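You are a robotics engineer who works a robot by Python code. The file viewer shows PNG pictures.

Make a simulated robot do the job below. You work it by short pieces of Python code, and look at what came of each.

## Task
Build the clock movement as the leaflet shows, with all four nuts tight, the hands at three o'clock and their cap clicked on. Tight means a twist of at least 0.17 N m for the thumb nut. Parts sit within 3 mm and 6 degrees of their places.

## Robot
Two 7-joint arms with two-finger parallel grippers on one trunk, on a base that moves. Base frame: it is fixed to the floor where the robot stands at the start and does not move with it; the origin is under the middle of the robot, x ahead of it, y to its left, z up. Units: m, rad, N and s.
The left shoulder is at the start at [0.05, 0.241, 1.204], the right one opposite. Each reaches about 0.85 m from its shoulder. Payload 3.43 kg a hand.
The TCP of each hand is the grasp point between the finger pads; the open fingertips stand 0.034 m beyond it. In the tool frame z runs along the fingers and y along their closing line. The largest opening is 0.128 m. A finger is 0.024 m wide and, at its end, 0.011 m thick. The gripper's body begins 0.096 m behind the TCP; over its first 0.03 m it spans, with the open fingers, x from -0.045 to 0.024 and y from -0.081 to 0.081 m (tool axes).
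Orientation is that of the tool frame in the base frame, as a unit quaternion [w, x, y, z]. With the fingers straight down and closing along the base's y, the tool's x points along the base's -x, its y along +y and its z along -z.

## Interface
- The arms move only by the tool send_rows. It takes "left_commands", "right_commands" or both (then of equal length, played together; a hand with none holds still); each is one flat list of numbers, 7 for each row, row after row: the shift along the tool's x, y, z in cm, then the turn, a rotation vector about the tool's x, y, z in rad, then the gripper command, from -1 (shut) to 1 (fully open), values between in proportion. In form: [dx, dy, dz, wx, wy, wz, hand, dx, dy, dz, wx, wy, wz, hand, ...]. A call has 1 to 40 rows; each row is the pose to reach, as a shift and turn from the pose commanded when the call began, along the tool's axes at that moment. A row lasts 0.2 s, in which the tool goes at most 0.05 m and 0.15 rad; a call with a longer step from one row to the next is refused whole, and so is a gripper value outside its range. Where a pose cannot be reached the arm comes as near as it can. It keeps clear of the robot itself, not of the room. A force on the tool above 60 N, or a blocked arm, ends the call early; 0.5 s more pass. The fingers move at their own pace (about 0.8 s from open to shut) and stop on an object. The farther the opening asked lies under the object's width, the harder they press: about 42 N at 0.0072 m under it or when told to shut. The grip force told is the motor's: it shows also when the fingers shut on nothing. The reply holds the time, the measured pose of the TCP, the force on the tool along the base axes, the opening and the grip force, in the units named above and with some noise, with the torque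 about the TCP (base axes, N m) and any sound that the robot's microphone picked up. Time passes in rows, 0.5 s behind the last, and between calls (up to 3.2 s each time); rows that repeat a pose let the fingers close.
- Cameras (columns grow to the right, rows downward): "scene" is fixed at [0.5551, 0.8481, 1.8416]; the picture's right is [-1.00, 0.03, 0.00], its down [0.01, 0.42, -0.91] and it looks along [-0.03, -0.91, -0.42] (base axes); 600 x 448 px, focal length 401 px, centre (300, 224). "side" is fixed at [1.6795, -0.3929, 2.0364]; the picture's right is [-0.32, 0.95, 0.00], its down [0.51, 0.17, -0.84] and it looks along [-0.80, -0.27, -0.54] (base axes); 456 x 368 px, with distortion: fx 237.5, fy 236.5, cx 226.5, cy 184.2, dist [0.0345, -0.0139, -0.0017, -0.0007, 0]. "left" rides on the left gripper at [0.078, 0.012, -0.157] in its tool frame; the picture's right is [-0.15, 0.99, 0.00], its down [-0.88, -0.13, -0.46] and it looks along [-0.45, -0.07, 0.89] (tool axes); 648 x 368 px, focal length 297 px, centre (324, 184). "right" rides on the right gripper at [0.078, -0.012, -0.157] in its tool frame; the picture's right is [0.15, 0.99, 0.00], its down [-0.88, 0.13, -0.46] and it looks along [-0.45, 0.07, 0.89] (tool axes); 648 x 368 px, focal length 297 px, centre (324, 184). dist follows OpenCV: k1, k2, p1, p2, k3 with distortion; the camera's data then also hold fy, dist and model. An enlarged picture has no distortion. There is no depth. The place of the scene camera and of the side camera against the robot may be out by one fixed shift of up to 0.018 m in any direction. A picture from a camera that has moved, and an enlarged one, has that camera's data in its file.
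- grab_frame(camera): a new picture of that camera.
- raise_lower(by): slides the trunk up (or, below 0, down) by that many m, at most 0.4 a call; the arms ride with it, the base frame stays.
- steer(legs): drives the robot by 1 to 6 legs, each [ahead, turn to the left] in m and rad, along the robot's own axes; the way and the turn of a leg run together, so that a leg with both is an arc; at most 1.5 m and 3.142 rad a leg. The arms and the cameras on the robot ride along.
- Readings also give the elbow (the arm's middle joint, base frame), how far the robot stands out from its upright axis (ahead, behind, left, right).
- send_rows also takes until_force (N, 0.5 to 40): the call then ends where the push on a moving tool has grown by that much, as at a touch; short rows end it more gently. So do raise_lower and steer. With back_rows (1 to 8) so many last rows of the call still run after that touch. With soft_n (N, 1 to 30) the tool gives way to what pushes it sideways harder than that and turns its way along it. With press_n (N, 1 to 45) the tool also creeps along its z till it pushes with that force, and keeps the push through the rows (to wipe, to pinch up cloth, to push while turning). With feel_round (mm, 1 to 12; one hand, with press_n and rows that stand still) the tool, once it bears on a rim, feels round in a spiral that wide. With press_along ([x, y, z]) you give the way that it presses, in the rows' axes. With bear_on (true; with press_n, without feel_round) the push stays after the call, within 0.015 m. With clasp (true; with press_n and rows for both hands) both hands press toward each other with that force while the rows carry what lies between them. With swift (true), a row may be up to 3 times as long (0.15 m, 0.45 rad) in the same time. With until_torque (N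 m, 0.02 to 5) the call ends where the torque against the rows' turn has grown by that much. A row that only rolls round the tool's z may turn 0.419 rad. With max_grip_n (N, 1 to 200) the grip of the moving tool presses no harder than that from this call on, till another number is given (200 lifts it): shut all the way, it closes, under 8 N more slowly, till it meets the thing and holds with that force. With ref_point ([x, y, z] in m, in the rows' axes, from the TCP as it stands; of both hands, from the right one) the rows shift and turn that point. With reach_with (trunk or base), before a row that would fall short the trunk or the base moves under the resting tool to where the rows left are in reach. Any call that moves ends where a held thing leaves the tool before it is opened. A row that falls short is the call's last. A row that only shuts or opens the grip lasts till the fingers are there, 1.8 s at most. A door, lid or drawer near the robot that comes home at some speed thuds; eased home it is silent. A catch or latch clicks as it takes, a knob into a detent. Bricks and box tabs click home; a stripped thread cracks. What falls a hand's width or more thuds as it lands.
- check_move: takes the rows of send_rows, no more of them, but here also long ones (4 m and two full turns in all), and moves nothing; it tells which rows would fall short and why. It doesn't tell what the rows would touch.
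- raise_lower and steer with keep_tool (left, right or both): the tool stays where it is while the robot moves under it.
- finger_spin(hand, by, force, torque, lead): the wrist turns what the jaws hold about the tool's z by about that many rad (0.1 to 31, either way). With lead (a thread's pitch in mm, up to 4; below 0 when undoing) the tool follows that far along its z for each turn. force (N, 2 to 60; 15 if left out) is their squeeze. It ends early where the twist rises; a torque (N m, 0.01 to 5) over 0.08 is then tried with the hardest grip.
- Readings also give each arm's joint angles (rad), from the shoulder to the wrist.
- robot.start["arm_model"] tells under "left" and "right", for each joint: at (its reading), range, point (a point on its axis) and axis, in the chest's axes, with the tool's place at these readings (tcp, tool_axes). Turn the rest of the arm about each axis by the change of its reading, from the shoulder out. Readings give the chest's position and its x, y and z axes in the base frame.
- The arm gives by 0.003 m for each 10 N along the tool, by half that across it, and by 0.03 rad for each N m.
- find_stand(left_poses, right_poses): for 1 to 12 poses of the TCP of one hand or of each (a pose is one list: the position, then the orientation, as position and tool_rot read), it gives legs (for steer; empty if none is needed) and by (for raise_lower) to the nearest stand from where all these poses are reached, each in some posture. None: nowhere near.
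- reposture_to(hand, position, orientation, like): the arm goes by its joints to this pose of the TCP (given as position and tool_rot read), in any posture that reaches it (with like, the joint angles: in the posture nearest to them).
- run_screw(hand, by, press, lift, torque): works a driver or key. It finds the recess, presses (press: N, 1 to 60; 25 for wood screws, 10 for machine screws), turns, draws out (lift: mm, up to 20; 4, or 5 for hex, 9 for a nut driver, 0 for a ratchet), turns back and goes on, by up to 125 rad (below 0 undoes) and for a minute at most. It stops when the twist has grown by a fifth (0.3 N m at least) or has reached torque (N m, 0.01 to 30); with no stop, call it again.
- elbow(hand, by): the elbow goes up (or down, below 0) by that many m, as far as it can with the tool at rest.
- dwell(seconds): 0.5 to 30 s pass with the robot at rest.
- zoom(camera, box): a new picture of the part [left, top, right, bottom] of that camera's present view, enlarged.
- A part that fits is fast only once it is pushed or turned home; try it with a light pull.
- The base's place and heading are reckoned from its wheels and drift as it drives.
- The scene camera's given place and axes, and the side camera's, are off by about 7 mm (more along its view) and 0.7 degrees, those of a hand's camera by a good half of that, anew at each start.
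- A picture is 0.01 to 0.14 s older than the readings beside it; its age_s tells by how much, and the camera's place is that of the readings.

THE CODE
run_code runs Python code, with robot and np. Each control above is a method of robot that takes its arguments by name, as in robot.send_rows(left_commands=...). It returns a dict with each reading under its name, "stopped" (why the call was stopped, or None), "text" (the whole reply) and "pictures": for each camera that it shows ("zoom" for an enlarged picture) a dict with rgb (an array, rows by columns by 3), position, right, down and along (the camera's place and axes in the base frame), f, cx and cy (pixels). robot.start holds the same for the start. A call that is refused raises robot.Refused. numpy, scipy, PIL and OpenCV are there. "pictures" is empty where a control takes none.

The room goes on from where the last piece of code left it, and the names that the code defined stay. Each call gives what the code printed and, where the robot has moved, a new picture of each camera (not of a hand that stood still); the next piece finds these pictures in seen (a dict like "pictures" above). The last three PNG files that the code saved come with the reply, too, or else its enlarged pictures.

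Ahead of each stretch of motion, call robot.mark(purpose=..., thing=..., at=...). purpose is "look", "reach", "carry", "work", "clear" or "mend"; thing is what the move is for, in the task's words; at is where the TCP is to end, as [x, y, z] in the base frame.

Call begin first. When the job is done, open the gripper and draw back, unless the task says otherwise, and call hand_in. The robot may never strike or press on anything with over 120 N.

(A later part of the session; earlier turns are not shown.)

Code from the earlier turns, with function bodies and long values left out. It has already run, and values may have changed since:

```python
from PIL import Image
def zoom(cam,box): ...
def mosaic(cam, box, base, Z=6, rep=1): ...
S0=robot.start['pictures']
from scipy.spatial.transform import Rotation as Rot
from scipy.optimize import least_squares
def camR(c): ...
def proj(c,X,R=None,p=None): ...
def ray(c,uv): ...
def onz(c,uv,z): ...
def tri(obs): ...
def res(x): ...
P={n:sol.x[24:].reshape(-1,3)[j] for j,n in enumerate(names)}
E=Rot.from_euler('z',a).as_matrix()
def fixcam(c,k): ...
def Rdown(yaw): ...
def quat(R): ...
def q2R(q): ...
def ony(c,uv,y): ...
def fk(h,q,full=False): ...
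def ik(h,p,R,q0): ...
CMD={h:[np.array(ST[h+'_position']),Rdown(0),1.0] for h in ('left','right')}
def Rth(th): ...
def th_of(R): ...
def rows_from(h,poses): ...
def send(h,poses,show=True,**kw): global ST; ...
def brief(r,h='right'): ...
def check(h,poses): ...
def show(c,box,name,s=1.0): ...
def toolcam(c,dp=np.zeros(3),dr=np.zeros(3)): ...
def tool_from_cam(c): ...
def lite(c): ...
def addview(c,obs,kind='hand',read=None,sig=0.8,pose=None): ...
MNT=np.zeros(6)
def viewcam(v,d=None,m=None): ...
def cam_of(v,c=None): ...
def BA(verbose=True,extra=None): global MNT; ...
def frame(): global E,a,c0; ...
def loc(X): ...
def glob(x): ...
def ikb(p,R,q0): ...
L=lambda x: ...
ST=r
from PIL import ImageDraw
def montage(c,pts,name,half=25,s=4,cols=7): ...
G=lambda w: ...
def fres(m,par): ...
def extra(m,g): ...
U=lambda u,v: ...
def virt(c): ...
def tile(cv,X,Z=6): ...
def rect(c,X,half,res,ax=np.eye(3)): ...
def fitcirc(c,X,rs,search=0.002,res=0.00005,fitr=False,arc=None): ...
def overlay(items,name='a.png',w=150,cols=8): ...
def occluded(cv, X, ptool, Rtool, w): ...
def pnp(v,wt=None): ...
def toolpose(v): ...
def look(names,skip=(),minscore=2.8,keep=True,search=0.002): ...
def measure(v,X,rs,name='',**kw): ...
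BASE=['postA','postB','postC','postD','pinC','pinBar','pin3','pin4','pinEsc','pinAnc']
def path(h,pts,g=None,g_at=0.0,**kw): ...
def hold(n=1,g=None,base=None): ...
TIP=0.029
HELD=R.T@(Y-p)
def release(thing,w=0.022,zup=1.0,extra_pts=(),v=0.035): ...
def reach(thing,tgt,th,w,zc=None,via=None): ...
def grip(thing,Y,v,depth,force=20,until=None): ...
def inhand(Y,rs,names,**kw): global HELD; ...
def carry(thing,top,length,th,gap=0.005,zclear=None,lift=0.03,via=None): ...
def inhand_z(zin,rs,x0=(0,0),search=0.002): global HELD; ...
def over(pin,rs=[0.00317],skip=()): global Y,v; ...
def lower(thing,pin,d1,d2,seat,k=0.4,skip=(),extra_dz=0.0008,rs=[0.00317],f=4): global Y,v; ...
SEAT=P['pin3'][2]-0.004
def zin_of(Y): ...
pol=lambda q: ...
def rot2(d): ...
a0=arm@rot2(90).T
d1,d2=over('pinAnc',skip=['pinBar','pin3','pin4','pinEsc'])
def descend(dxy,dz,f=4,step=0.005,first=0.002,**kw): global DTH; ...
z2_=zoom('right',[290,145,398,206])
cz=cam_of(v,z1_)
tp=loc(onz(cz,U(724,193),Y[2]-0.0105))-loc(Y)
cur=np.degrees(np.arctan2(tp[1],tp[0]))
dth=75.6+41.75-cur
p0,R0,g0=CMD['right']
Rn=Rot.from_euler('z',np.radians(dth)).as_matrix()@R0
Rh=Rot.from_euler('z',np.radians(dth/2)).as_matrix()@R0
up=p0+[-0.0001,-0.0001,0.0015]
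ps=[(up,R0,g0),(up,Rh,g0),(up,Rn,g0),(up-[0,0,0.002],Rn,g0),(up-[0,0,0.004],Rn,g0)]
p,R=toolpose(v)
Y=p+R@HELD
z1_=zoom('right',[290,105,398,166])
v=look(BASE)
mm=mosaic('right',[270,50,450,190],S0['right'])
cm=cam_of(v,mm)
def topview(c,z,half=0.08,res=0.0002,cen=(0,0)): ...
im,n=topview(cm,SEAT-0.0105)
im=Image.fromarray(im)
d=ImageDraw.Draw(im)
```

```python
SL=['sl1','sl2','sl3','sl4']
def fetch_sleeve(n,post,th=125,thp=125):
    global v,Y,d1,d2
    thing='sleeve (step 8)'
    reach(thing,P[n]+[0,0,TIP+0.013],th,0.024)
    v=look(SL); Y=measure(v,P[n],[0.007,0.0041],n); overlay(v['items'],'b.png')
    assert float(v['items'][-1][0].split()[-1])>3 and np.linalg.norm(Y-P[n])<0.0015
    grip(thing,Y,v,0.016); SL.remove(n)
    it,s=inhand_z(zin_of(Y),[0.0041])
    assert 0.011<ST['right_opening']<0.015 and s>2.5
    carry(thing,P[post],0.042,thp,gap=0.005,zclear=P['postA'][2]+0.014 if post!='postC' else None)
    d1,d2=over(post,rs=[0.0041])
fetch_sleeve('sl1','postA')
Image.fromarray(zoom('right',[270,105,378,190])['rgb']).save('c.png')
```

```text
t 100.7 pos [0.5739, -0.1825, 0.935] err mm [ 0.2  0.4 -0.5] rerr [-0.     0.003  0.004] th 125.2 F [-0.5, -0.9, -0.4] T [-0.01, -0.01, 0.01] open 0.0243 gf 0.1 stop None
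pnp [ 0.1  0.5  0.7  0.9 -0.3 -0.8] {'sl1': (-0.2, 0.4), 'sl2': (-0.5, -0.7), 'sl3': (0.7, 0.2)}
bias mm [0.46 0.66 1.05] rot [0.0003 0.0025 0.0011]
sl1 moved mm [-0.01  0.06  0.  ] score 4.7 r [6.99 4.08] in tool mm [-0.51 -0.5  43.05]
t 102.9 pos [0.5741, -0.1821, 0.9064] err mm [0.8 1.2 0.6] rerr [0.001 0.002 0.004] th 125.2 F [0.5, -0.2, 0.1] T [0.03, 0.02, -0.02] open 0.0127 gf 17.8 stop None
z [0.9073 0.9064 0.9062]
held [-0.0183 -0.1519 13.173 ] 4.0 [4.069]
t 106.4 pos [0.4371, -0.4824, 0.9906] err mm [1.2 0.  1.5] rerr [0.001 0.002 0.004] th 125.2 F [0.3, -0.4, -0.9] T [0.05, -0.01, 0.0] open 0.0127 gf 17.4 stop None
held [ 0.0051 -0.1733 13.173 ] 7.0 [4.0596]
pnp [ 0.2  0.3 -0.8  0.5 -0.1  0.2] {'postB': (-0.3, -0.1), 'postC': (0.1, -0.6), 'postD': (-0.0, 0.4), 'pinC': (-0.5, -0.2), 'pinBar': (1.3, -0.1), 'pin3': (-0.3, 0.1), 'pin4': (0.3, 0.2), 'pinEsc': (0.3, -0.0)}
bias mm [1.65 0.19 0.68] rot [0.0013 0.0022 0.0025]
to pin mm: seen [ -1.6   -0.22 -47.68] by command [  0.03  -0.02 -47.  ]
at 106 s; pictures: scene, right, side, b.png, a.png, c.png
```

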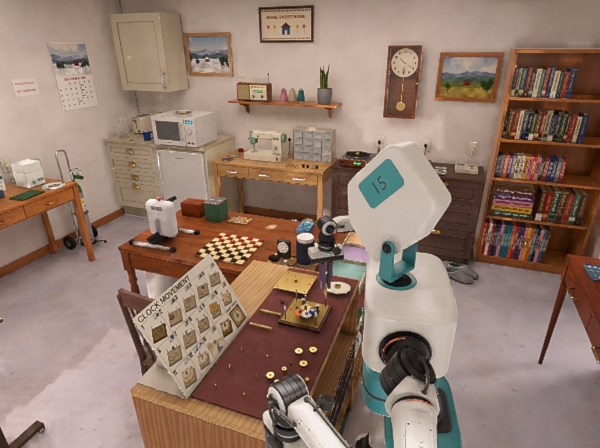

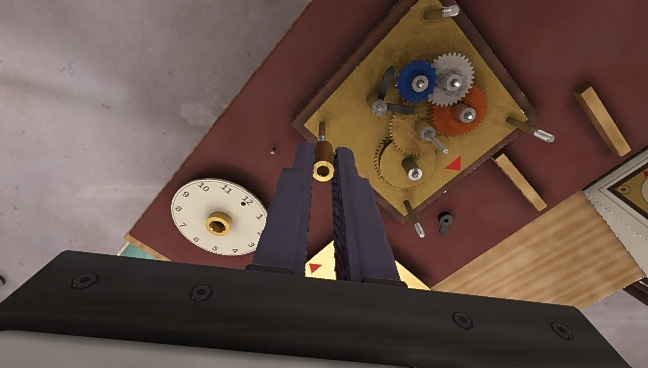

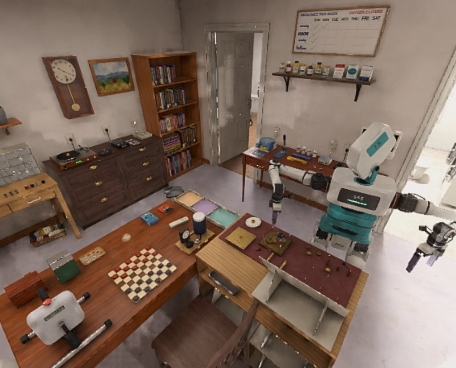

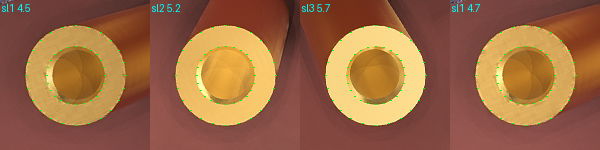

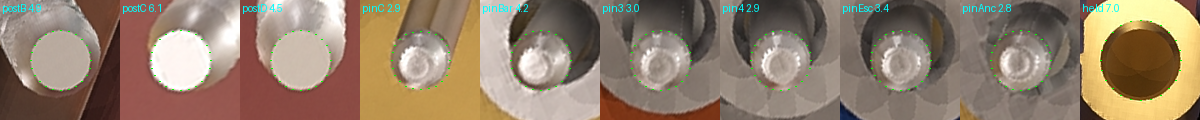

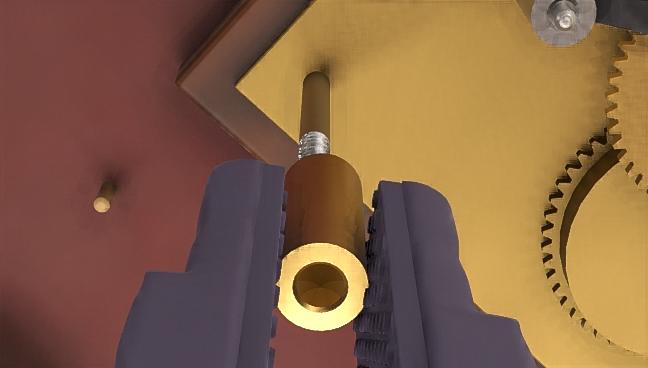

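```python
SSEAT=SEAT+0.002
r=lower('sleeve (step 8)','postA',d1,d2,SSEAT,k=0.55,extra_dz=0.0003)
```

```text
t 109.5 pos [0.4351, -0.4821, 0.9231] err mm [0.1 0.5 0.5] rerr [0.001 0.002 0.004] th 125.2 F [0.0, 0.0, 1.8] T [0.01, 0.02, 0.02] open 0.0127 gf 17.9 stop None
pnp [ 0.   0.   0.2 -1.4  0.4 -0.3] {'postD': (-0.2, 0.4), 'pinC': (1.8, -0.2), 'pinBar': (1.1, 0.2), 'pin3': (-1.3, -0.0), 'pin4': (0.1, -0.1), 'pinAnc': (-1.1, -0.3)}
bias mm [0.48 0.33 1.16] rot [-0.0001  0.002   0.0014]
over seat mm 0.18 off pin [-0.44  0.22]
at 110 s; pictures: scene, right, side, b.png
```

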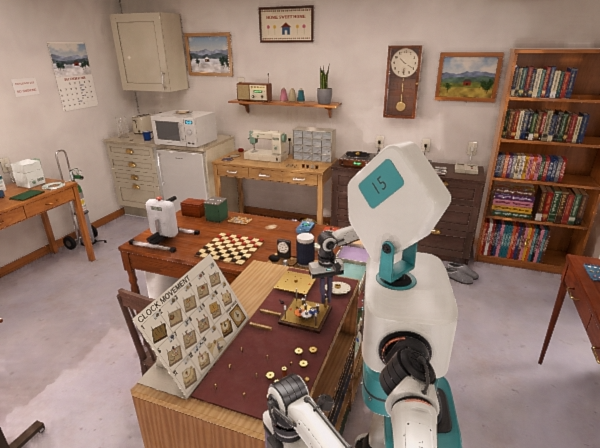

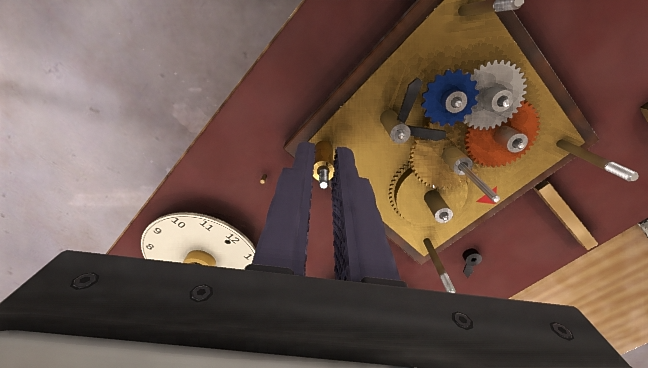

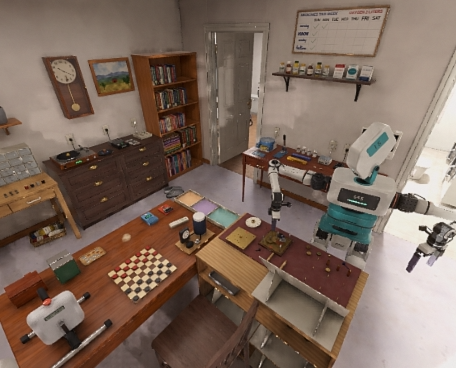

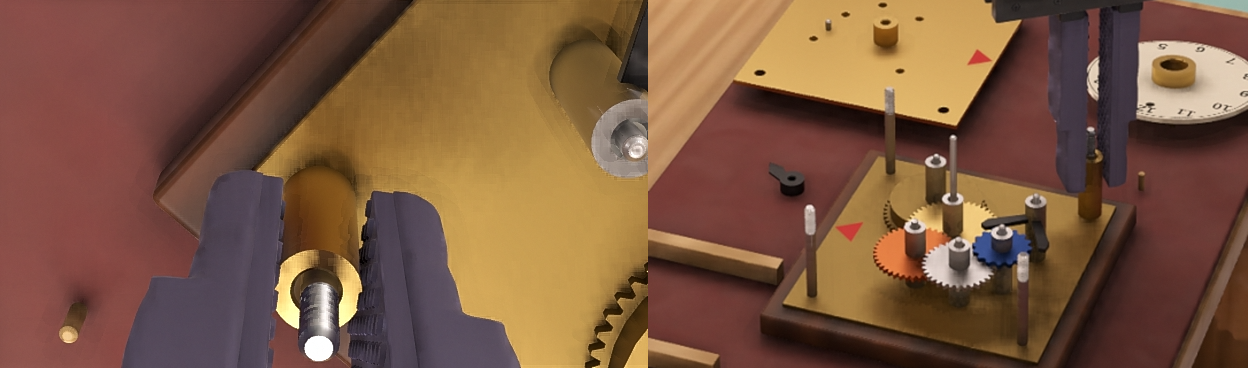

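```python
release('sleeve (step 8)',w=0.024,zup=0.985)
fetch_sleeve('sl2','postC')
assert np.linalg.norm(d1[:2])<0.002 and np.linalg.norm(d2[:2])<0.0005 and len(v['obs'])>=4
r=lower('sleeve (step 8)','postC',d1,d2,SSEAT,k=0.5,extra_dz=0.0001)
```

```text
t 111.0 pos [0.4376, -0.4819, 0.9854] err mm [2.6 0.7 0.4] rerr [ 0.002 -0.001  0.001] th 125.1 F [-0.6, -0.5, 0.8] T [0.03, 0.0, -0.02] open 0.024 gf 0.1 stop None
t 114.0 pos [0.5964, -0.128, 0.9347] err mm [ 1.6  0.7 -0.8] rerr [0.    0.    0.001] th 125.1 F [0.8, -0.1, 0.2] T [0.02, 0.02, 0.0] open 0.024 gf 0.1 stop None
pnp [-0.1  0.4  1.5  0.8 -0.2  1.1] {'sl2': (-2.0, 1.1), 'sl3': (0.5, 0.3), 'sl4': (0.2, -1.5)}
bias mm [1.69 1.05 1.57] rot [0.0002 0.0009 0.0014]
sl2 moved mm [0.17 0.22 0.  ] score 4.5 r [6.96 4.07] in tool mm [-0.47 -1.63 43.57]
t 116.4 pos [0.5942, -0.1284, 0.9054] err mm [ 0.6  1.  -0.2] rerr [-0.     0.003  0.001] th 125.1 F [-0.5, 0.5, 0.2] T [-0.02, 0.01, -0.02] open 0.0128 gf 17.7 stop None
z [0.9068 0.9054 0.906 ]
held [ 0.4912 -0.1778 12.5485] 3.3 [4.0587]
t 120.6 pos [0.5518, -0.528, 0.9879] err mm [ 0.3  0.1 -0.5] rerr [-0.     0.003  0.001] th 125.1 F [0.1, -0.1, -0.5] T [-0.05, 0.0, -0.01] open 0.0128 gf 18.1 stop None
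held [ 0.5043 -0.1966 12.5485] 6.6 [4.0484]
pnp [-0.4  0.4  0.   0.1  1.6 -1.1] {'postA': (-0.7, -0.1), 'postD': (-0.4, 0.3), 'pinC': (0.3, 0.0), 'pinBar': (1.1, -0.4)}
bias mm [-0.67  0.36 -0.01] rot [-0.0008  0.0039  0.0002]
to pin mm: seen [  0.74  -0.36 -46.99] by command [  0.02  -0.01 -47.  ]
t 123.7 pos [0.5512, -0.5281, 0.9234] err mm [-0.7  0.2  0.5] rerr [-0.002  0.004  0.001] th 125.1 F [-1.9, -2.3, 1.1] T [-0.03, 0.06, 0.01] open 0.0127 gf 17.6 stop None
pnp [-0.3  0.7  0.3  0.2  0.3 -0.3] {'postA': (-0.1, -0.0), 'pinBar': (0.1, -0.1)}
bias mm [-0.03  0.97  1.25] rot [-0.002   0.0042 -0.0002]
over seat mm 1.16 off pin [0.28 0.76]
at 124 s; pictures: scene, right, side, a.png, b.png
```

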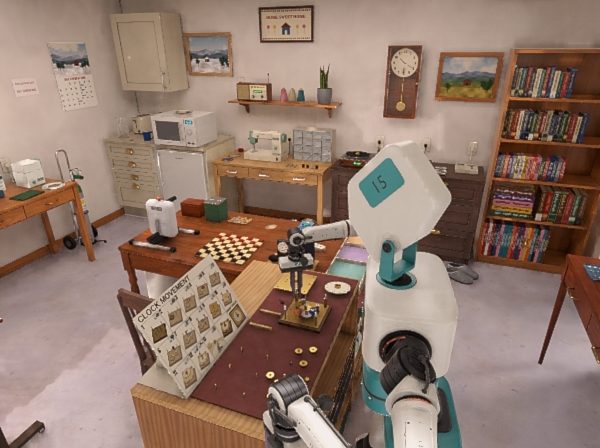

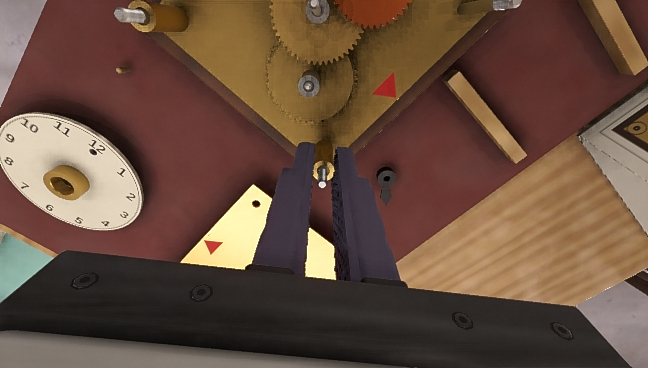

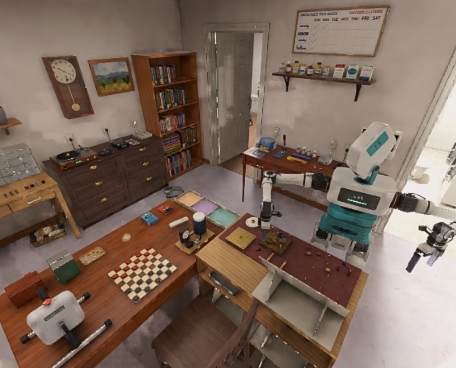

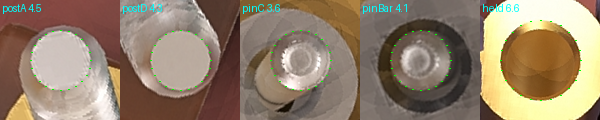

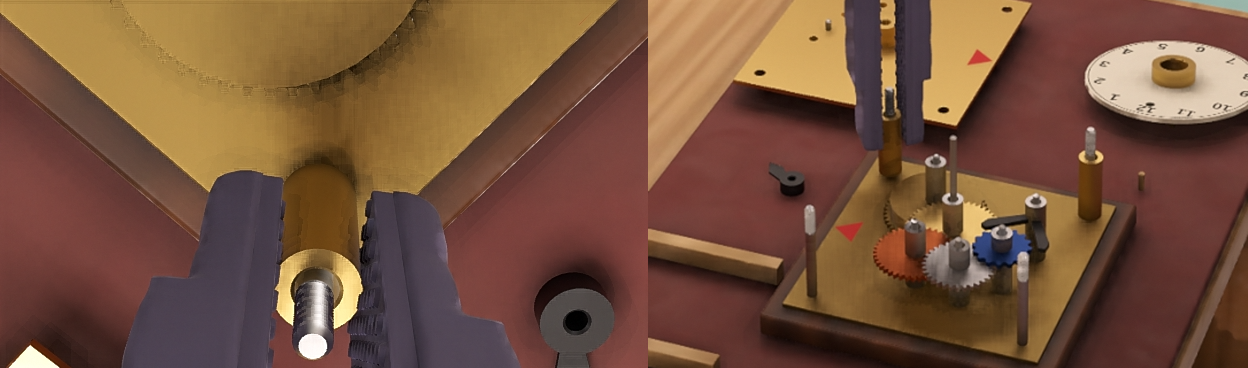

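```python
release('sleeve (step 8)',w=0.024,zup=0.995)
fetch_sleeve('sl3','postD')
assert np.linalg.norm(d1[:2])<0.002 and np.linalg.norm(d2[:2])<0.0005 and len(v['obs'])>=2
r=lower('sleeve (step 8)','postD',d1,d2,SSEAT,k=0.5,extra_dz=0.0002)
```

```text
t 125.2 pos [0.5533, -0.5297, 0.9943] err mm [ 1.4 -1.4 -0.7] rerr [-0.002  0.001 -0.001] th 125.0 F [0.0, 0.0, -0.4] T [0.0, 0.02, 0.04] open 0.0239 gf 0.0 stop None
t 128.7 pos [0.6154, -0.0732, 0.9344] err mm [-0.7  1.6 -1.2] rerr [-0.002  0.001 -0.001] th 125.0 F [0.2, 0.3, -0.1] T [-0.05, 0.0, -0.01] open 0.0239 gf 0.1 stop None
pnp [ 0.2  0.6  0.5  0.1 -0.   0.6] {'sl3': (-0.2, 1.0), 'sl4': (0.3, -1.0)}
bias mm [-0.02  2.15 -0.11] rot [-0.0018  0.0016  0.0003]
sl3 moved mm [-0.03  0.12  0.  ] score 4.3 r [6.96 4.06] in tool mm [-1.91 -0.4  41.89]
t 130.8 pos [0.6161, -0.0759, 0.9064] err mm [ 0.1  0.5 -0.3] rerr [-0.003  0.002  0.001] th 125.1 F [-1.4, 0.0, -0.6] T [0.0, 0.01, 0.02] open 0.0131 gf 17.8 stop None
z [0.9082 0.9064 0.9071]
held [ 0.8346 -0.13   13.5849] 2.9 [4.0687]
t 134.4 pos [0.598, -0.4117, 0.99] err mm [1.2 1.4 0.5] rerr [-0.003  0.002  0.001] th 125.1 F [0.5, 0.3, -0.6] T [0.0, 0.0, 0.0] open 0.0131 gf 17.9 stop None
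held [ 0.8563 -0.1507 13.5849] 5.4 [4.0691]
pnp [-0.3  0.3 -0.4  0.4  0.   0.4] {'postA': (-0.2, -0.1), 'postB': (-0.0, 0.1), 'pinC': (0.1, -0.3), 'pinBar': (0.6, -0.1), 'pin3': (-0.2, -0.1), 'pin4': (-0.3, 0.1), 'pinEsc': (-0.1, 0.1), 'pinAnc': (0.2, 0.0)}
bias mm [1.17 0.89 0.16] rot [-0.0016  0.0017  0.0008]
to pin mm: seen [ -1.12  -0.88 -47.16] by command [  0.03  -0.02 -47.  ]
t 137.6 pos [0.5956, -0.4134, 0.9243] err mm [-0.6  0.2  0.7] rerr [-0.003  0.002  0.001] th 125.1 F [0.9, 0.7, -0.5] T [-0.03, -0.07, -0.01] open 0.0131 gf 18.2 stop None
pnp [-0.2  0.3 -0.4 -0.7  0.5 -1.8] {'postA': (-0.5, -0.2), 'postB': (0.3, 0.1), 'pinC': (0.1, -0.2), 'pinBar': (0.8, -0.1), 'pin3': (-0.1, -0.1), 'pin4': (-0.4, 0.4), 'pinEsc': (-0.2, 0.1), 'pinAnc': (0.0, -0.1)}
bias mm [0.13 0.37 0.49] rot [-0.003   0.0019  0.0001]
over seat mm 0.12 off pin [-0.47 -0.11]
at 138 s; pictures: scene, right, side, a.png, b.png
```

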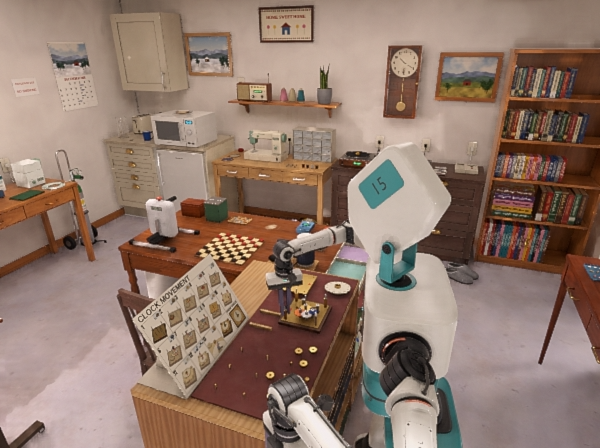

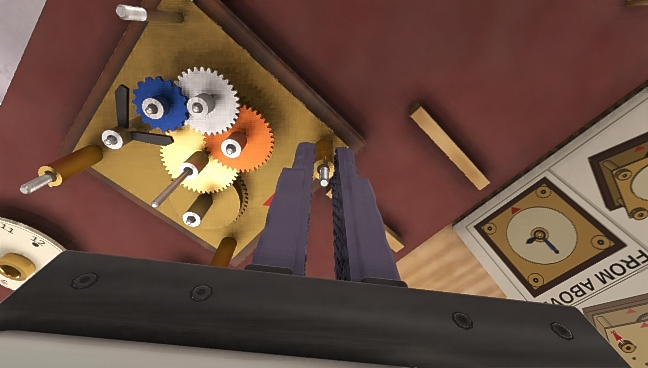

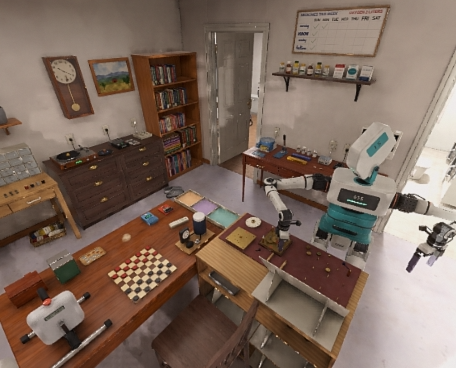

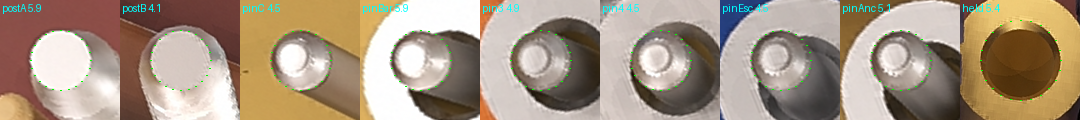

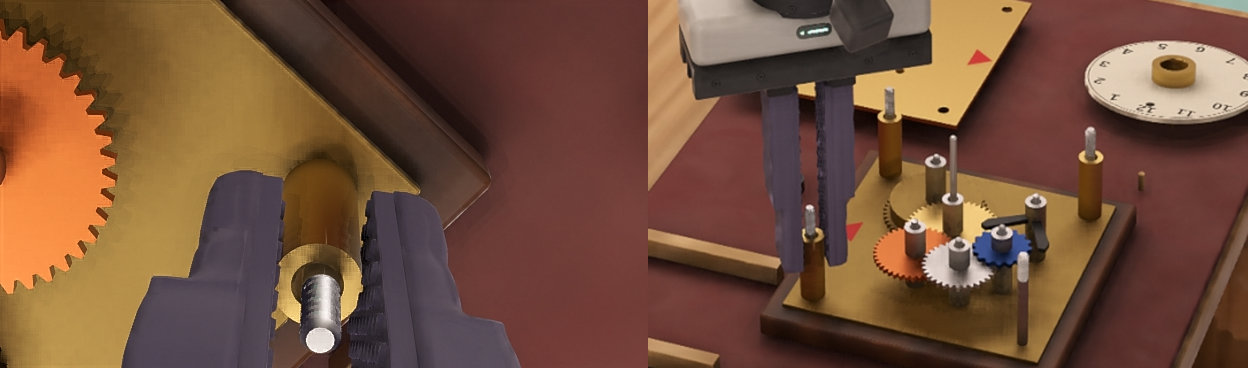

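```python
release('sleeve (step 8)',w=0.024,zup=0.975)
fetch_sleeve('sl4','postB',thp=135)
assert np.linalg.norm(d1[:2])<0.002 and np.linalg.norm(d2[:2])<0.0005
r=lower('sleeve (step 8)','postB',d1,d2,SSEAT,k=0.5,extra_dz=0.0002)
```

```text
t 139.1 pos [0.5957, -0.4151, 0.9749] err mm [-0.5 -1.5 -0.1] rerr [-0.003  0.002  0.001] th 125.1 F [0.6, -0.2, -0.3] T [0.03, 0.01, -0.01] open 0.024 gf 0.1 stop None
t 142.0 pos [0.6373, -0.0205, 0.9354] err mm [ 0.3  0.3 -0.3] rerr [-0.005  0.004  0.001] th 125.1 F [0.5, -0.2, -0.1] T [0.0, -0.06, 0.04] open 0.024 gf 0.0 stop None
pnp [-0.1 -0.6  0.2 -0.3  0.   0. ] {'sl4': (-0.1, 0.2)}
bias mm [ 0.5  -0.24  0.49] rot [-0.0044  0.0034  0.0003]
sl4 moved mm [-0.    0.02  0.  ] score 4.5 r [6.96 4.07] in tool mm [ 0.52 -0.25 42.49]
t 144.3 pos [0.637, -0.0203, 0.9055] err mm [ 0.4  0.3 -0.9] rerr [-0.004  0.001 -0.001] th 125.0 F [0.4, 0.0, -1.1] T [0.03, 0.02, 0.0] open 0.0128 gf 18.8 stop None
z [0.9063 0.9055 0.9068]
held [-0.2315 -0.1183 12.5136] 3.5 [4.0624]
t 148.2 pos [0.4818, -0.3682, 0.987] err mm [ 0.8 -1.4 -1.4] rerr [0.003 0.001 0.001] th 135.1 F [0.6, 0.5, -0.4] T [-0.02, -0.04, 0.0] open 0.0127 gf 18.1 stop None
held [-0.2206 -0.1388 12.5136] 4.7 [4.061]
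pnp [-0.3  0.8 -0.7  1.4 -0.1 -0.9] {'postA': (0.1, -0.5)}
bias mm [ 1.62 -0.95 -1.11] rot [0.0036 0.0005 0.0004]
to pin mm: seen [ -1.59   0.91 -45.89] by command [  0.02  -0.   -47.  ]
t 151.4 pos [0.4811, -0.3662, 0.9239] err mm [0.9 0.2 0.1] rerr [ 0.001  0.002 -0.   ] th 135.0 F [0.7, -0.6, -0.3] T [-0.02, -0.01, -0.01] open 0.0127 gf 18.6 stop None
pnp [0. 0. 0. 0. 0. 0.] {}
bias mm [ 0.8   0.11 -0.77] rot [ 0.0012  0.0009 -0.0002]
over seat mm 0.14 off pin [-0.02  0.58]
at 151 s; pictures: scene, right, side, a.png, b.png
```

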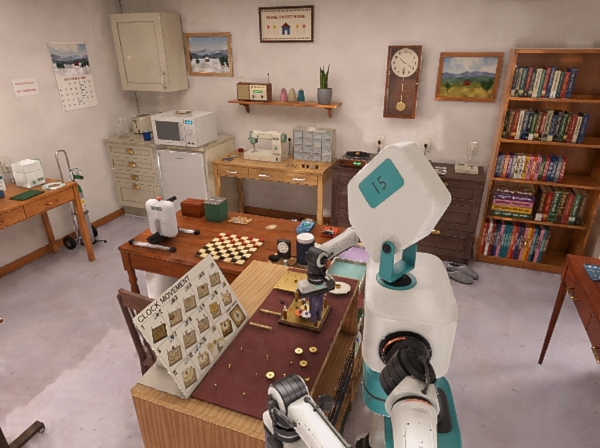

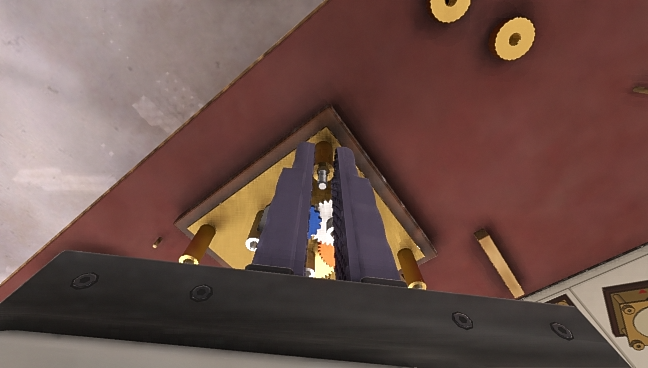

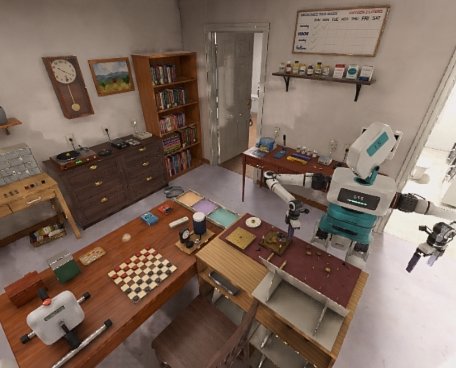

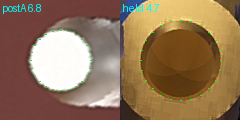

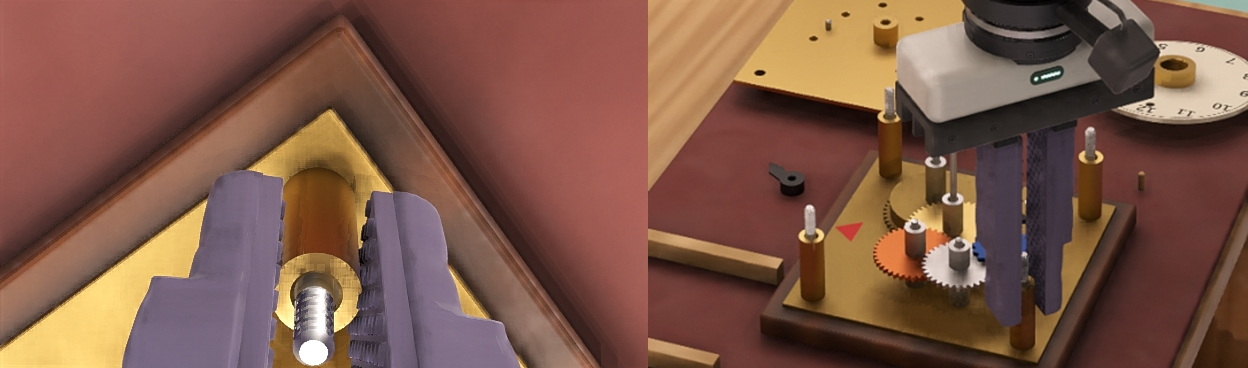

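```python
release('sleeve (step 8)',w=0.024,zup=0.998)
BA(verbose=False,extra=extra); frame(); print(MNT*1e3,P['fpBoss'],P['fpH1'],P['dial'],P['hour'])
reach('front plate (step 9)',P['fpBoss']+[0,0,TIP+0.025],112.5,0.030)
v=look(BASE)
for n,rs in [('fpBoss',[0.008]),('fpBoss',[0.0033]),('fpH1',[0.0036]),('fpH2',[0.0036]),('fpH3',[0.0036]),('fpH4',[0.0036]),('hour',[0.007]),('dialhole',[0.003]),('dial',[0.013]),('fpPin',[0.001])]:
    try: measure(v,P[n],rs,n,fitr=True)
    except Exception as e: print(n,'not seen')
overlay(v['items'],cols=9)
```

```text
t 152.9 pos [0.4794, -0.3649, 0.9991] err mm [-0.8  1.5  1.1] rerr [ 0.002 -0.001 -0.   ] th 135.0 F [-0.2, -0.9, 0.5] T [0.02, 0.01, 0.0] open 0.0239 gf 0.0 stop None
[-1.2411  1.723   0.3619  3.2844  2.9594  3.2633] [ 0.5527 -0.6748  0.8831] [ 0.4727 -0.71    0.8694] [ 0.3701 -0.6327  0.8757] [ 0.6109 -0.5358  0.8614]
t 155.5 pos [0.5518, -0.6735, 0.9352] err mm [-0.9  1.3 -1.9] rerr [ 0.001 -0.001  0.   ] th 112.5 F [0.1, 0.2, -0.2] T [-0.02, 0.0, 0.01] open 0.03 gf 0.0 stop None
pnp [0. 0. 0. 0. 0. 0.] {}
bias mm [-0.25  1.64 -1.05] rot [ 0.0025 -0.0021  0.0012]
fpBoss moved mm [0.16 0.65 0.  ] score 3.2 r [7.9] in tool mm [-1.13  0.27 52.95]
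fpBoss moved mm [0.17 0.61 0.  ] score 5.6 r [3.54] in tool mm [-1.17  0.28 52.95]
fpH1 moved mm [0.51 1.2  0.  ] score 6.9 r [3.66] in tool mm [-34.14 -80.15  66.33]
fpH2 moved mm [0.48 0.51 0.  ] score 5.6 r [3.51] in tool mm [ 79.31 -32.69  67.26]
fpH3 moved mm [-0.34  0.69  0.  ] score 4.8 r [3.68] in tool mm [31.76 81.06 67.67]
fpH4 moved mm [-0.3   1.15  0.  ] score 4.8 r [3.66] in tool mm [-81.68  33.36  66.62]
hour not seen
dialhole not seen
dial moved mm [1.26 1.57 0.  ] score 1.9 r [12.2] in tool mm [  45.68 -180.3    60.05]
fpPin moved mm [-1.98 -1.88  0.  ] score 0.4 r [0.88] in tool mm [-19.54  35.24  60.44]
at 155 s; pictures: scene, right, side, a.png
```

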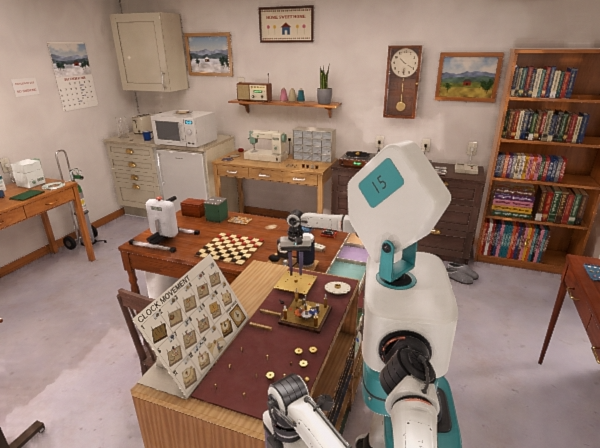

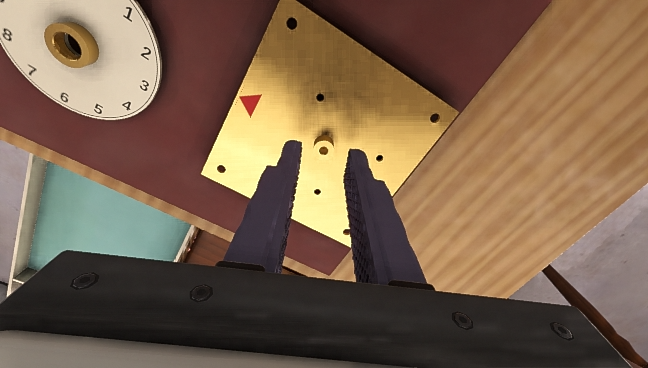

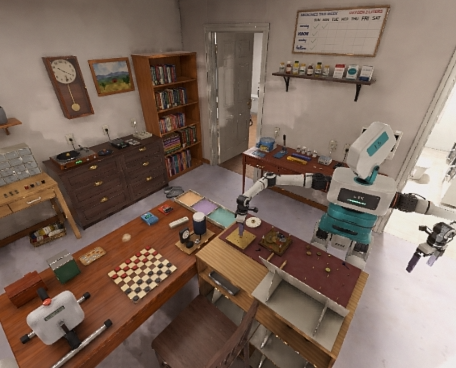

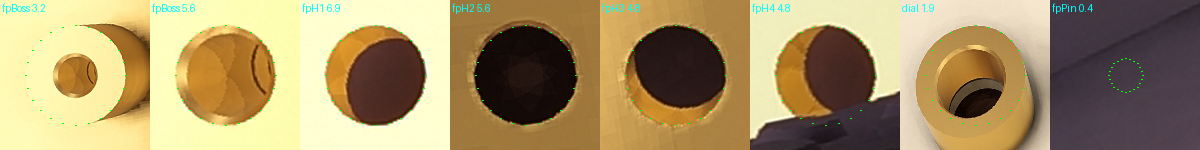

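```python
PM={'A':([-.062,-.062,0],0.00367),'B':([-.062,.062,0],0.00367),'C':([.062,-.062,0],0.00367),'D':([.062,.062,0],0.00367)}
for n in ['pinBar','pin3','pin4','pinEsc','pinAnc']: PM[n]=(list(loc(P[n])[:2])+[0],0.0029)
HB=0.014
PM['boss']=([0,0,HB],0.00354)
def partpose(model,Rp,tp,skip=(),free_h=None,minscore=3.0,search=0.002,tiltsd=0.02):
    """pose (in the tool frame) of a flat part from its level circles"""
    g=robot.grab_frame(camera='right')['pictures']['right']; cv=toolcam(virt(g),MNT[:3],MNT[3:]); obs={}; it=[]
    for n,(X,r) in model.items():
        if n in skip: continue
        Xt=Rp@np.array(X)+tp
        if n!='boss' and occluded(cv,Xt,np.zeros(3),np.eye(3),ST['right_opening']): continue
        uv=proj(cv,Xt)
        if not(40<uv[0]<648*6-40 and 40<uv[1]<368*6-40): continue
        t=tile(cv,Xt); Yy,s,rr=fitcirc(t,Xt,[r],search=search,res=0.00005 if r<0.02 else 0.0002); it.append((n+' %.1f'%s,t,Yy,rr))
        if s>minscore: obs[n]=proj(cv,Yy)
    def f(x):
        R=Rot.from_rotvec(x[3:6]).as_matrix()@Rp
        e=np.concatenate([proj(cv,R@(np.array(model[n][0])+([0,0,x[6]] if n==free_h else 0))+tp+x[:3])-uv for n,uv in obs.items()])
        return np.r_[np.sign(e)*np.sqrt(2*np.log1p(e*e/2)),x[:3]/0.004,x[3:5]/tiltsd,x[5]/0.1,x[6]/0.003]
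    s=least_squares(f,np.zeros(7),x_scale=1e-3); x=s.x; R=Rot.from_rotvec(x[3:6]).as_matrix()@Rp
    print('part in tool mm',((tp+x[:3])*1e3).round(2),'normal',R[:,2].round(4),'yaw',np.degrees(np.arctan2(R[1,0],R[0,0])).round(2),'dh',round(x[6]*1e3,2),'res',dict(zip(obs,np.abs(s.fun[:2*len(obs)]).reshape(-1,2).max(1).round(1).tolist())))
    return R,tp+x[:3],it
p,R=toolpose(v)
Rp=R.T@E@np.diag([-1.,-1,1]); tp=R.T@(P['fpBoss']-[0,0,HB]+[0.0001,0.0007,0]-p)
Rp,tp,it=partpose(PM,Rp,tp,free_h='boss'); overlay(it,cols=10,w=120)
print([x[3].round(5) for x in it])
```

```text
part in tool mm [-1.72  0.34 68.42] normal [ 0.0042  0.0002 -1.    ] yaw -67.36 dh 0.13 res {'A': 0.3, 'C': 0.3, 'D': 0.2, 'pinBar': 1.6, 'pin4': 0.1, 'pinAnc': 0.1, 'boss': 0.0}
[array([0.0037]), array([0.0036]), array([0.0037]), array([0.0027]), array([0.003]), array([0.003]), array([0.0035])]
at 155 s; pictures: a.png
```

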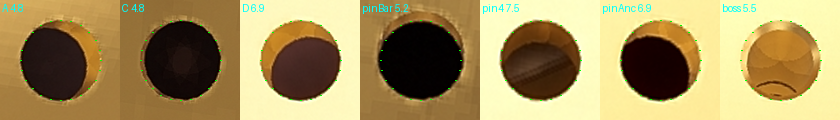

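```python
R0=CMD['right'][1]
tgt=CMD['right'][0]+R0@np.array([tp[0]*0.7,tp[1]*0.7,tp[2]-0.0312])
robot.mark(purpose='reach',thing='front plate (step 9)',at=L(tgt))
ps=path('right',[tgt],v=0.012)
send('right',ps+hold(1,base=ps)+hold(1,-1,ps),max_grip_n=40)
Rp,tp,it=partpose(PM,Rp,np.array([0,0,0.0315]),skip=['pinBar'],search=0.003); overlay(it,cols=10,w=120)
```

```text
t 157.3 pos [0.5525, -0.6776, 0.897] err mm [-0.5 -1.6 -2.9] rerr [ 0.    -0.003  0.   ] th 112.5 F [-0.3, 0.0, -0.7] T [0.0, -0.03, 0.01] open 0.0143 gf 42.2 stop None
part in tool mm [ 1.5  -0.14 30.8 ] normal [ 0.0019  0.0037 -1.    ] yaw -67.41 dh 0.0 res {'A': 0.1, 'C': 0.1, 'D': 0.0, 'pin4': 0.1, 'pinAnc': 0.1, 'boss': 0.1}
at 157 s; pictures: scene, right, side, a.png
```

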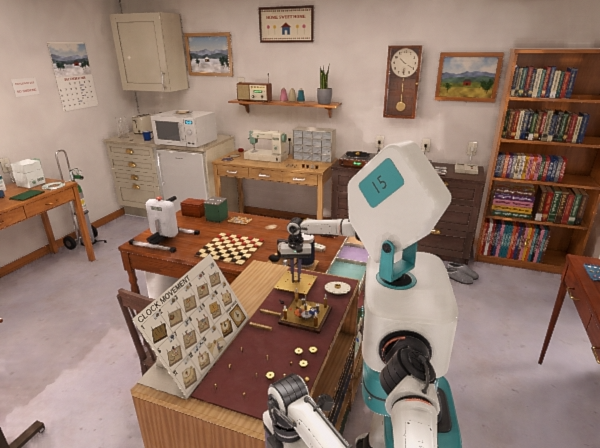

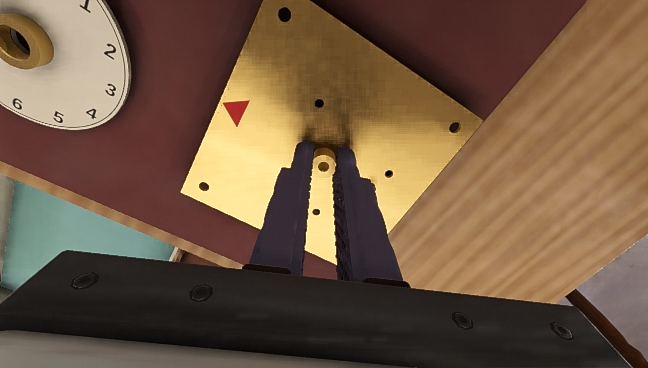

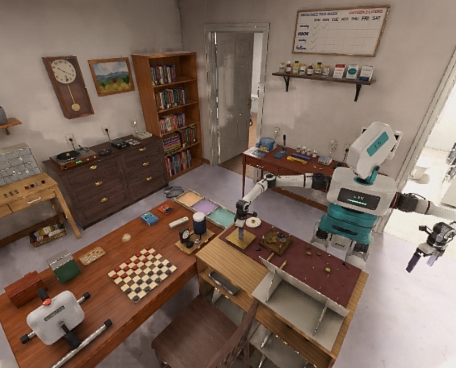

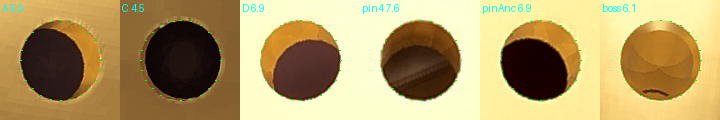

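```python
def thR(th): return Rth(th)
Rgoal=E@Rp.T; thg=th_of(Rgoal); print(thg)
p0=CMD['right'][0]; R1=Rth(thg)
dst=np.r_[P['pinC'][:2],P['pinC'][2]+0.006+0.003]-R1@tp; zc=dst[2]+0.008
robot.mark(purpose='carry',thing='front plate (step 9)',at=L(dst))
ps=path('right',[p0+[0,0,0.006]],v=0.005,nmin=1); save=CMD['right']; CMD['right']=list(ps[-1])
ps+=path('right',[np.r_[p0[:2],zc],np.r_[dst[:2],zc],dst],th=thg,v=0.04,w=0.145,blend=0.03,rot_span=(0.08,0.98)); CMD['right']=save
# clearance of the plate's corners from posts and centre pin on the way
worst=1
for p_,R_,_ in ps:
    c=p_+R_@tp; Rw=R_@Rp
    for n in ['postA','postB','postC','postD','pinC']:
        q=Rw.T@(P[n]-c); worst=min(worst,max(max(abs(q[0]),abs(q[1]))-0.078,-q[2]-0.003))
print(len(ps),worst,check('right',ps)); assert worst>0.004 and len(ps)<=40
send('right',ps)
Rp,tp,it=partpose(PM,Rp,tp,skip=['pinBar']); overlay(it,cols=10,w=120)
Image.fromarray(zoom('scene',[265,255,355,335])['rgb']).save('c.png')
```

```text
-67.4137141506196
33 0.0059999223401755045 every row is in reach
t 164.4 pos [0.5162, -0.447, 0.9886] err mm [ 0.2 -0.8 -1.2] rerr [ 0.001 -0.004  0.004] th -67.2 F [-0.1, 0.8, -5.8] T [0.01, 0.04, 0.0] open 0.0144 gf 42.2 stop None
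part in tool mm [ 1.56 -0.09 30.83] normal [ 0.0016  0.0015 -1.    ] yaw -67.51 dh 0.0 res {'A': 0.2, 'C': 0.2, 'D': 0.2, 'pin4': 0.2, 'pinAnc': 0.1, 'boss': 0.2}
at 164 s; pictures: scene, right, side, a.png, c.png
```

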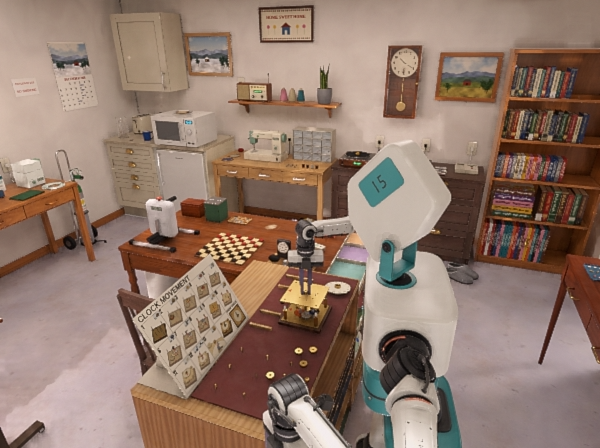

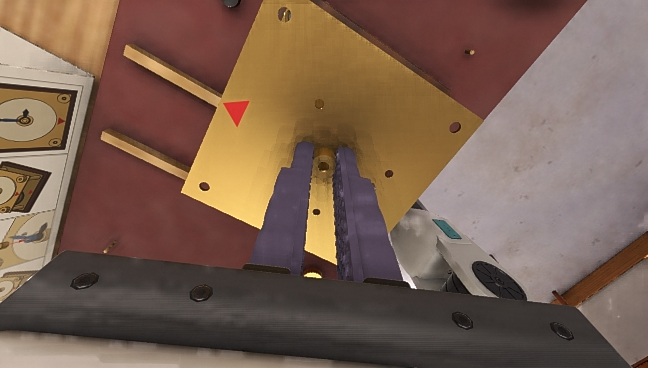

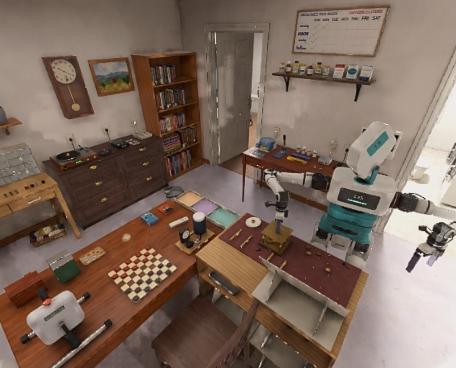

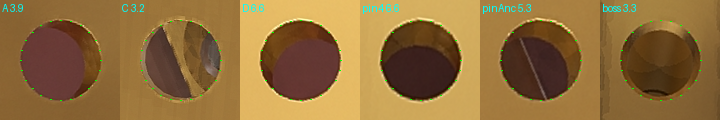

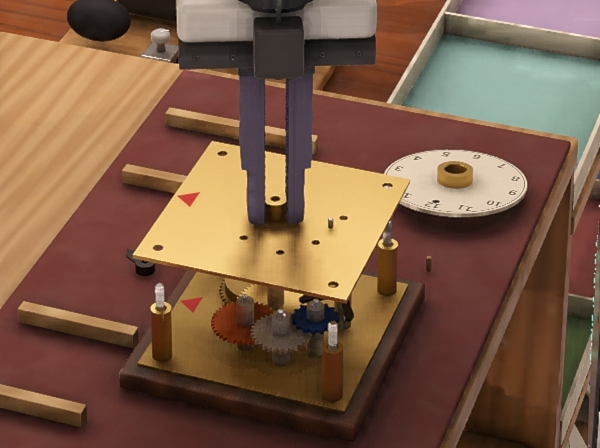

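```python
robot.mark(purpose='carry',thing='front plate (step 9)',at=L(CMD['right'][0]-[0,0,0.0243]))
DTH=-0.05
r=descend(np.zeros(2),0.0243,f=4)
Rp,tp,it=partpose(PM,Rp,tp,skip=['pinBar']); overlay(it,cols=6,w=220)
```

```text
t 165.9 pos [0.5155, -0.4473, 0.9662] err mm [-0.5 -1.1  0.7] rerr [ 0.001 -0.001 -0.001] th -67.5 F [0.1, 0.7, -6.3] T [0.02, -0.02, 0.01] open 0.0144 gf 41.8 stop None
part in tool mm [ 1.56 -0.09 30.85] normal [ 0.0024  0.0011 -1.    ] yaw -67.51 dh 0.0 res {'A': 0.1, 'C': 0.1, 'D': 0.0, 'pin4': 0.1, 'pinAnc': 0.1}
at 166 s; pictures: scene, right, side, a.png
```

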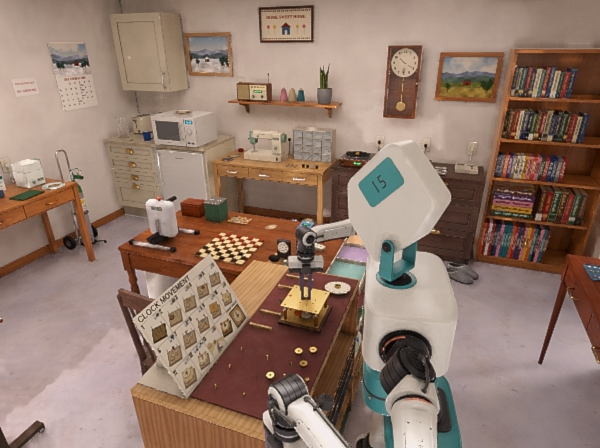

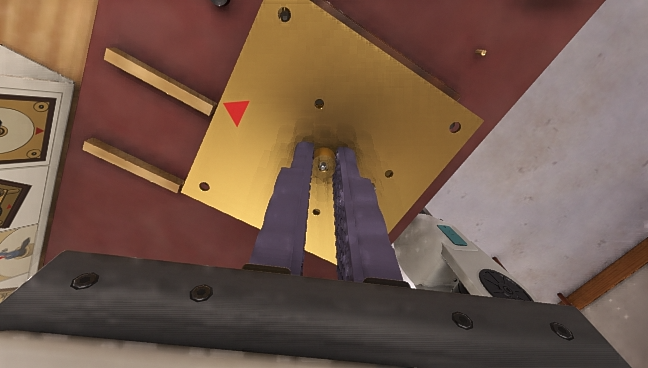

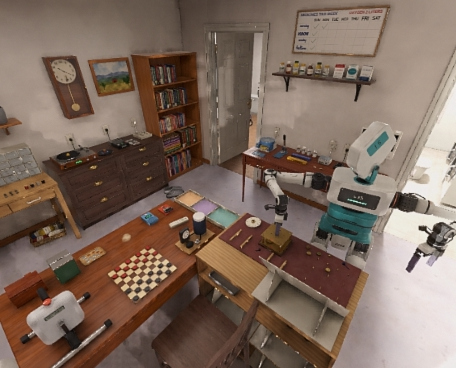

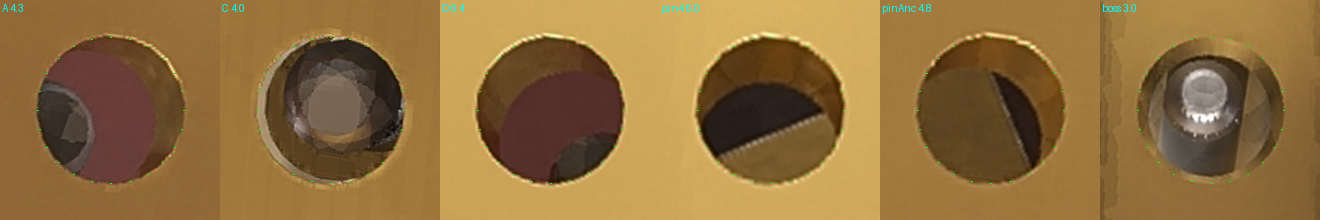

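```python
robot.mark(purpose='carry',thing='front plate (step 9)',at=L(CMD['right'][0]-[0,0,0.023]))
DTH=-0.1
r=descend(CMD['right'][1]@np.array([-0.0003,-0.0002,0]),0.0238,f=7,step=0.004,first=0.001)
Rp,tp,it=partpose(PM,Rp,tp,skip=['pinBar']); overlay(it,cols=6,w=220)
Image.fromarray(zoom('scene',[265,270,345,335])['rgb']).save('c.png')
```

```text
t 167.8 pos [0.5162, -0.4467, 0.9426] err mm [ 0.  -0.9  0.9] rerr [ 0.     0.    -0.002] th -67.7 F [-1.2, 0.7, -0.1] T [0.0, -0.09, 0.01] open 0.0144 gf 42.1 stop None
part in tool mm [ 1.6  -0.09 30.85] normal [ 0.0013 -0.0008 -1.    ] yaw -67.5 dh 0.0 res {'D': 0.0, 'pin4': 0.1, 'pinAnc': 0.1}
at 168 s; pictures: scene, right, side, a.png, c.png
```

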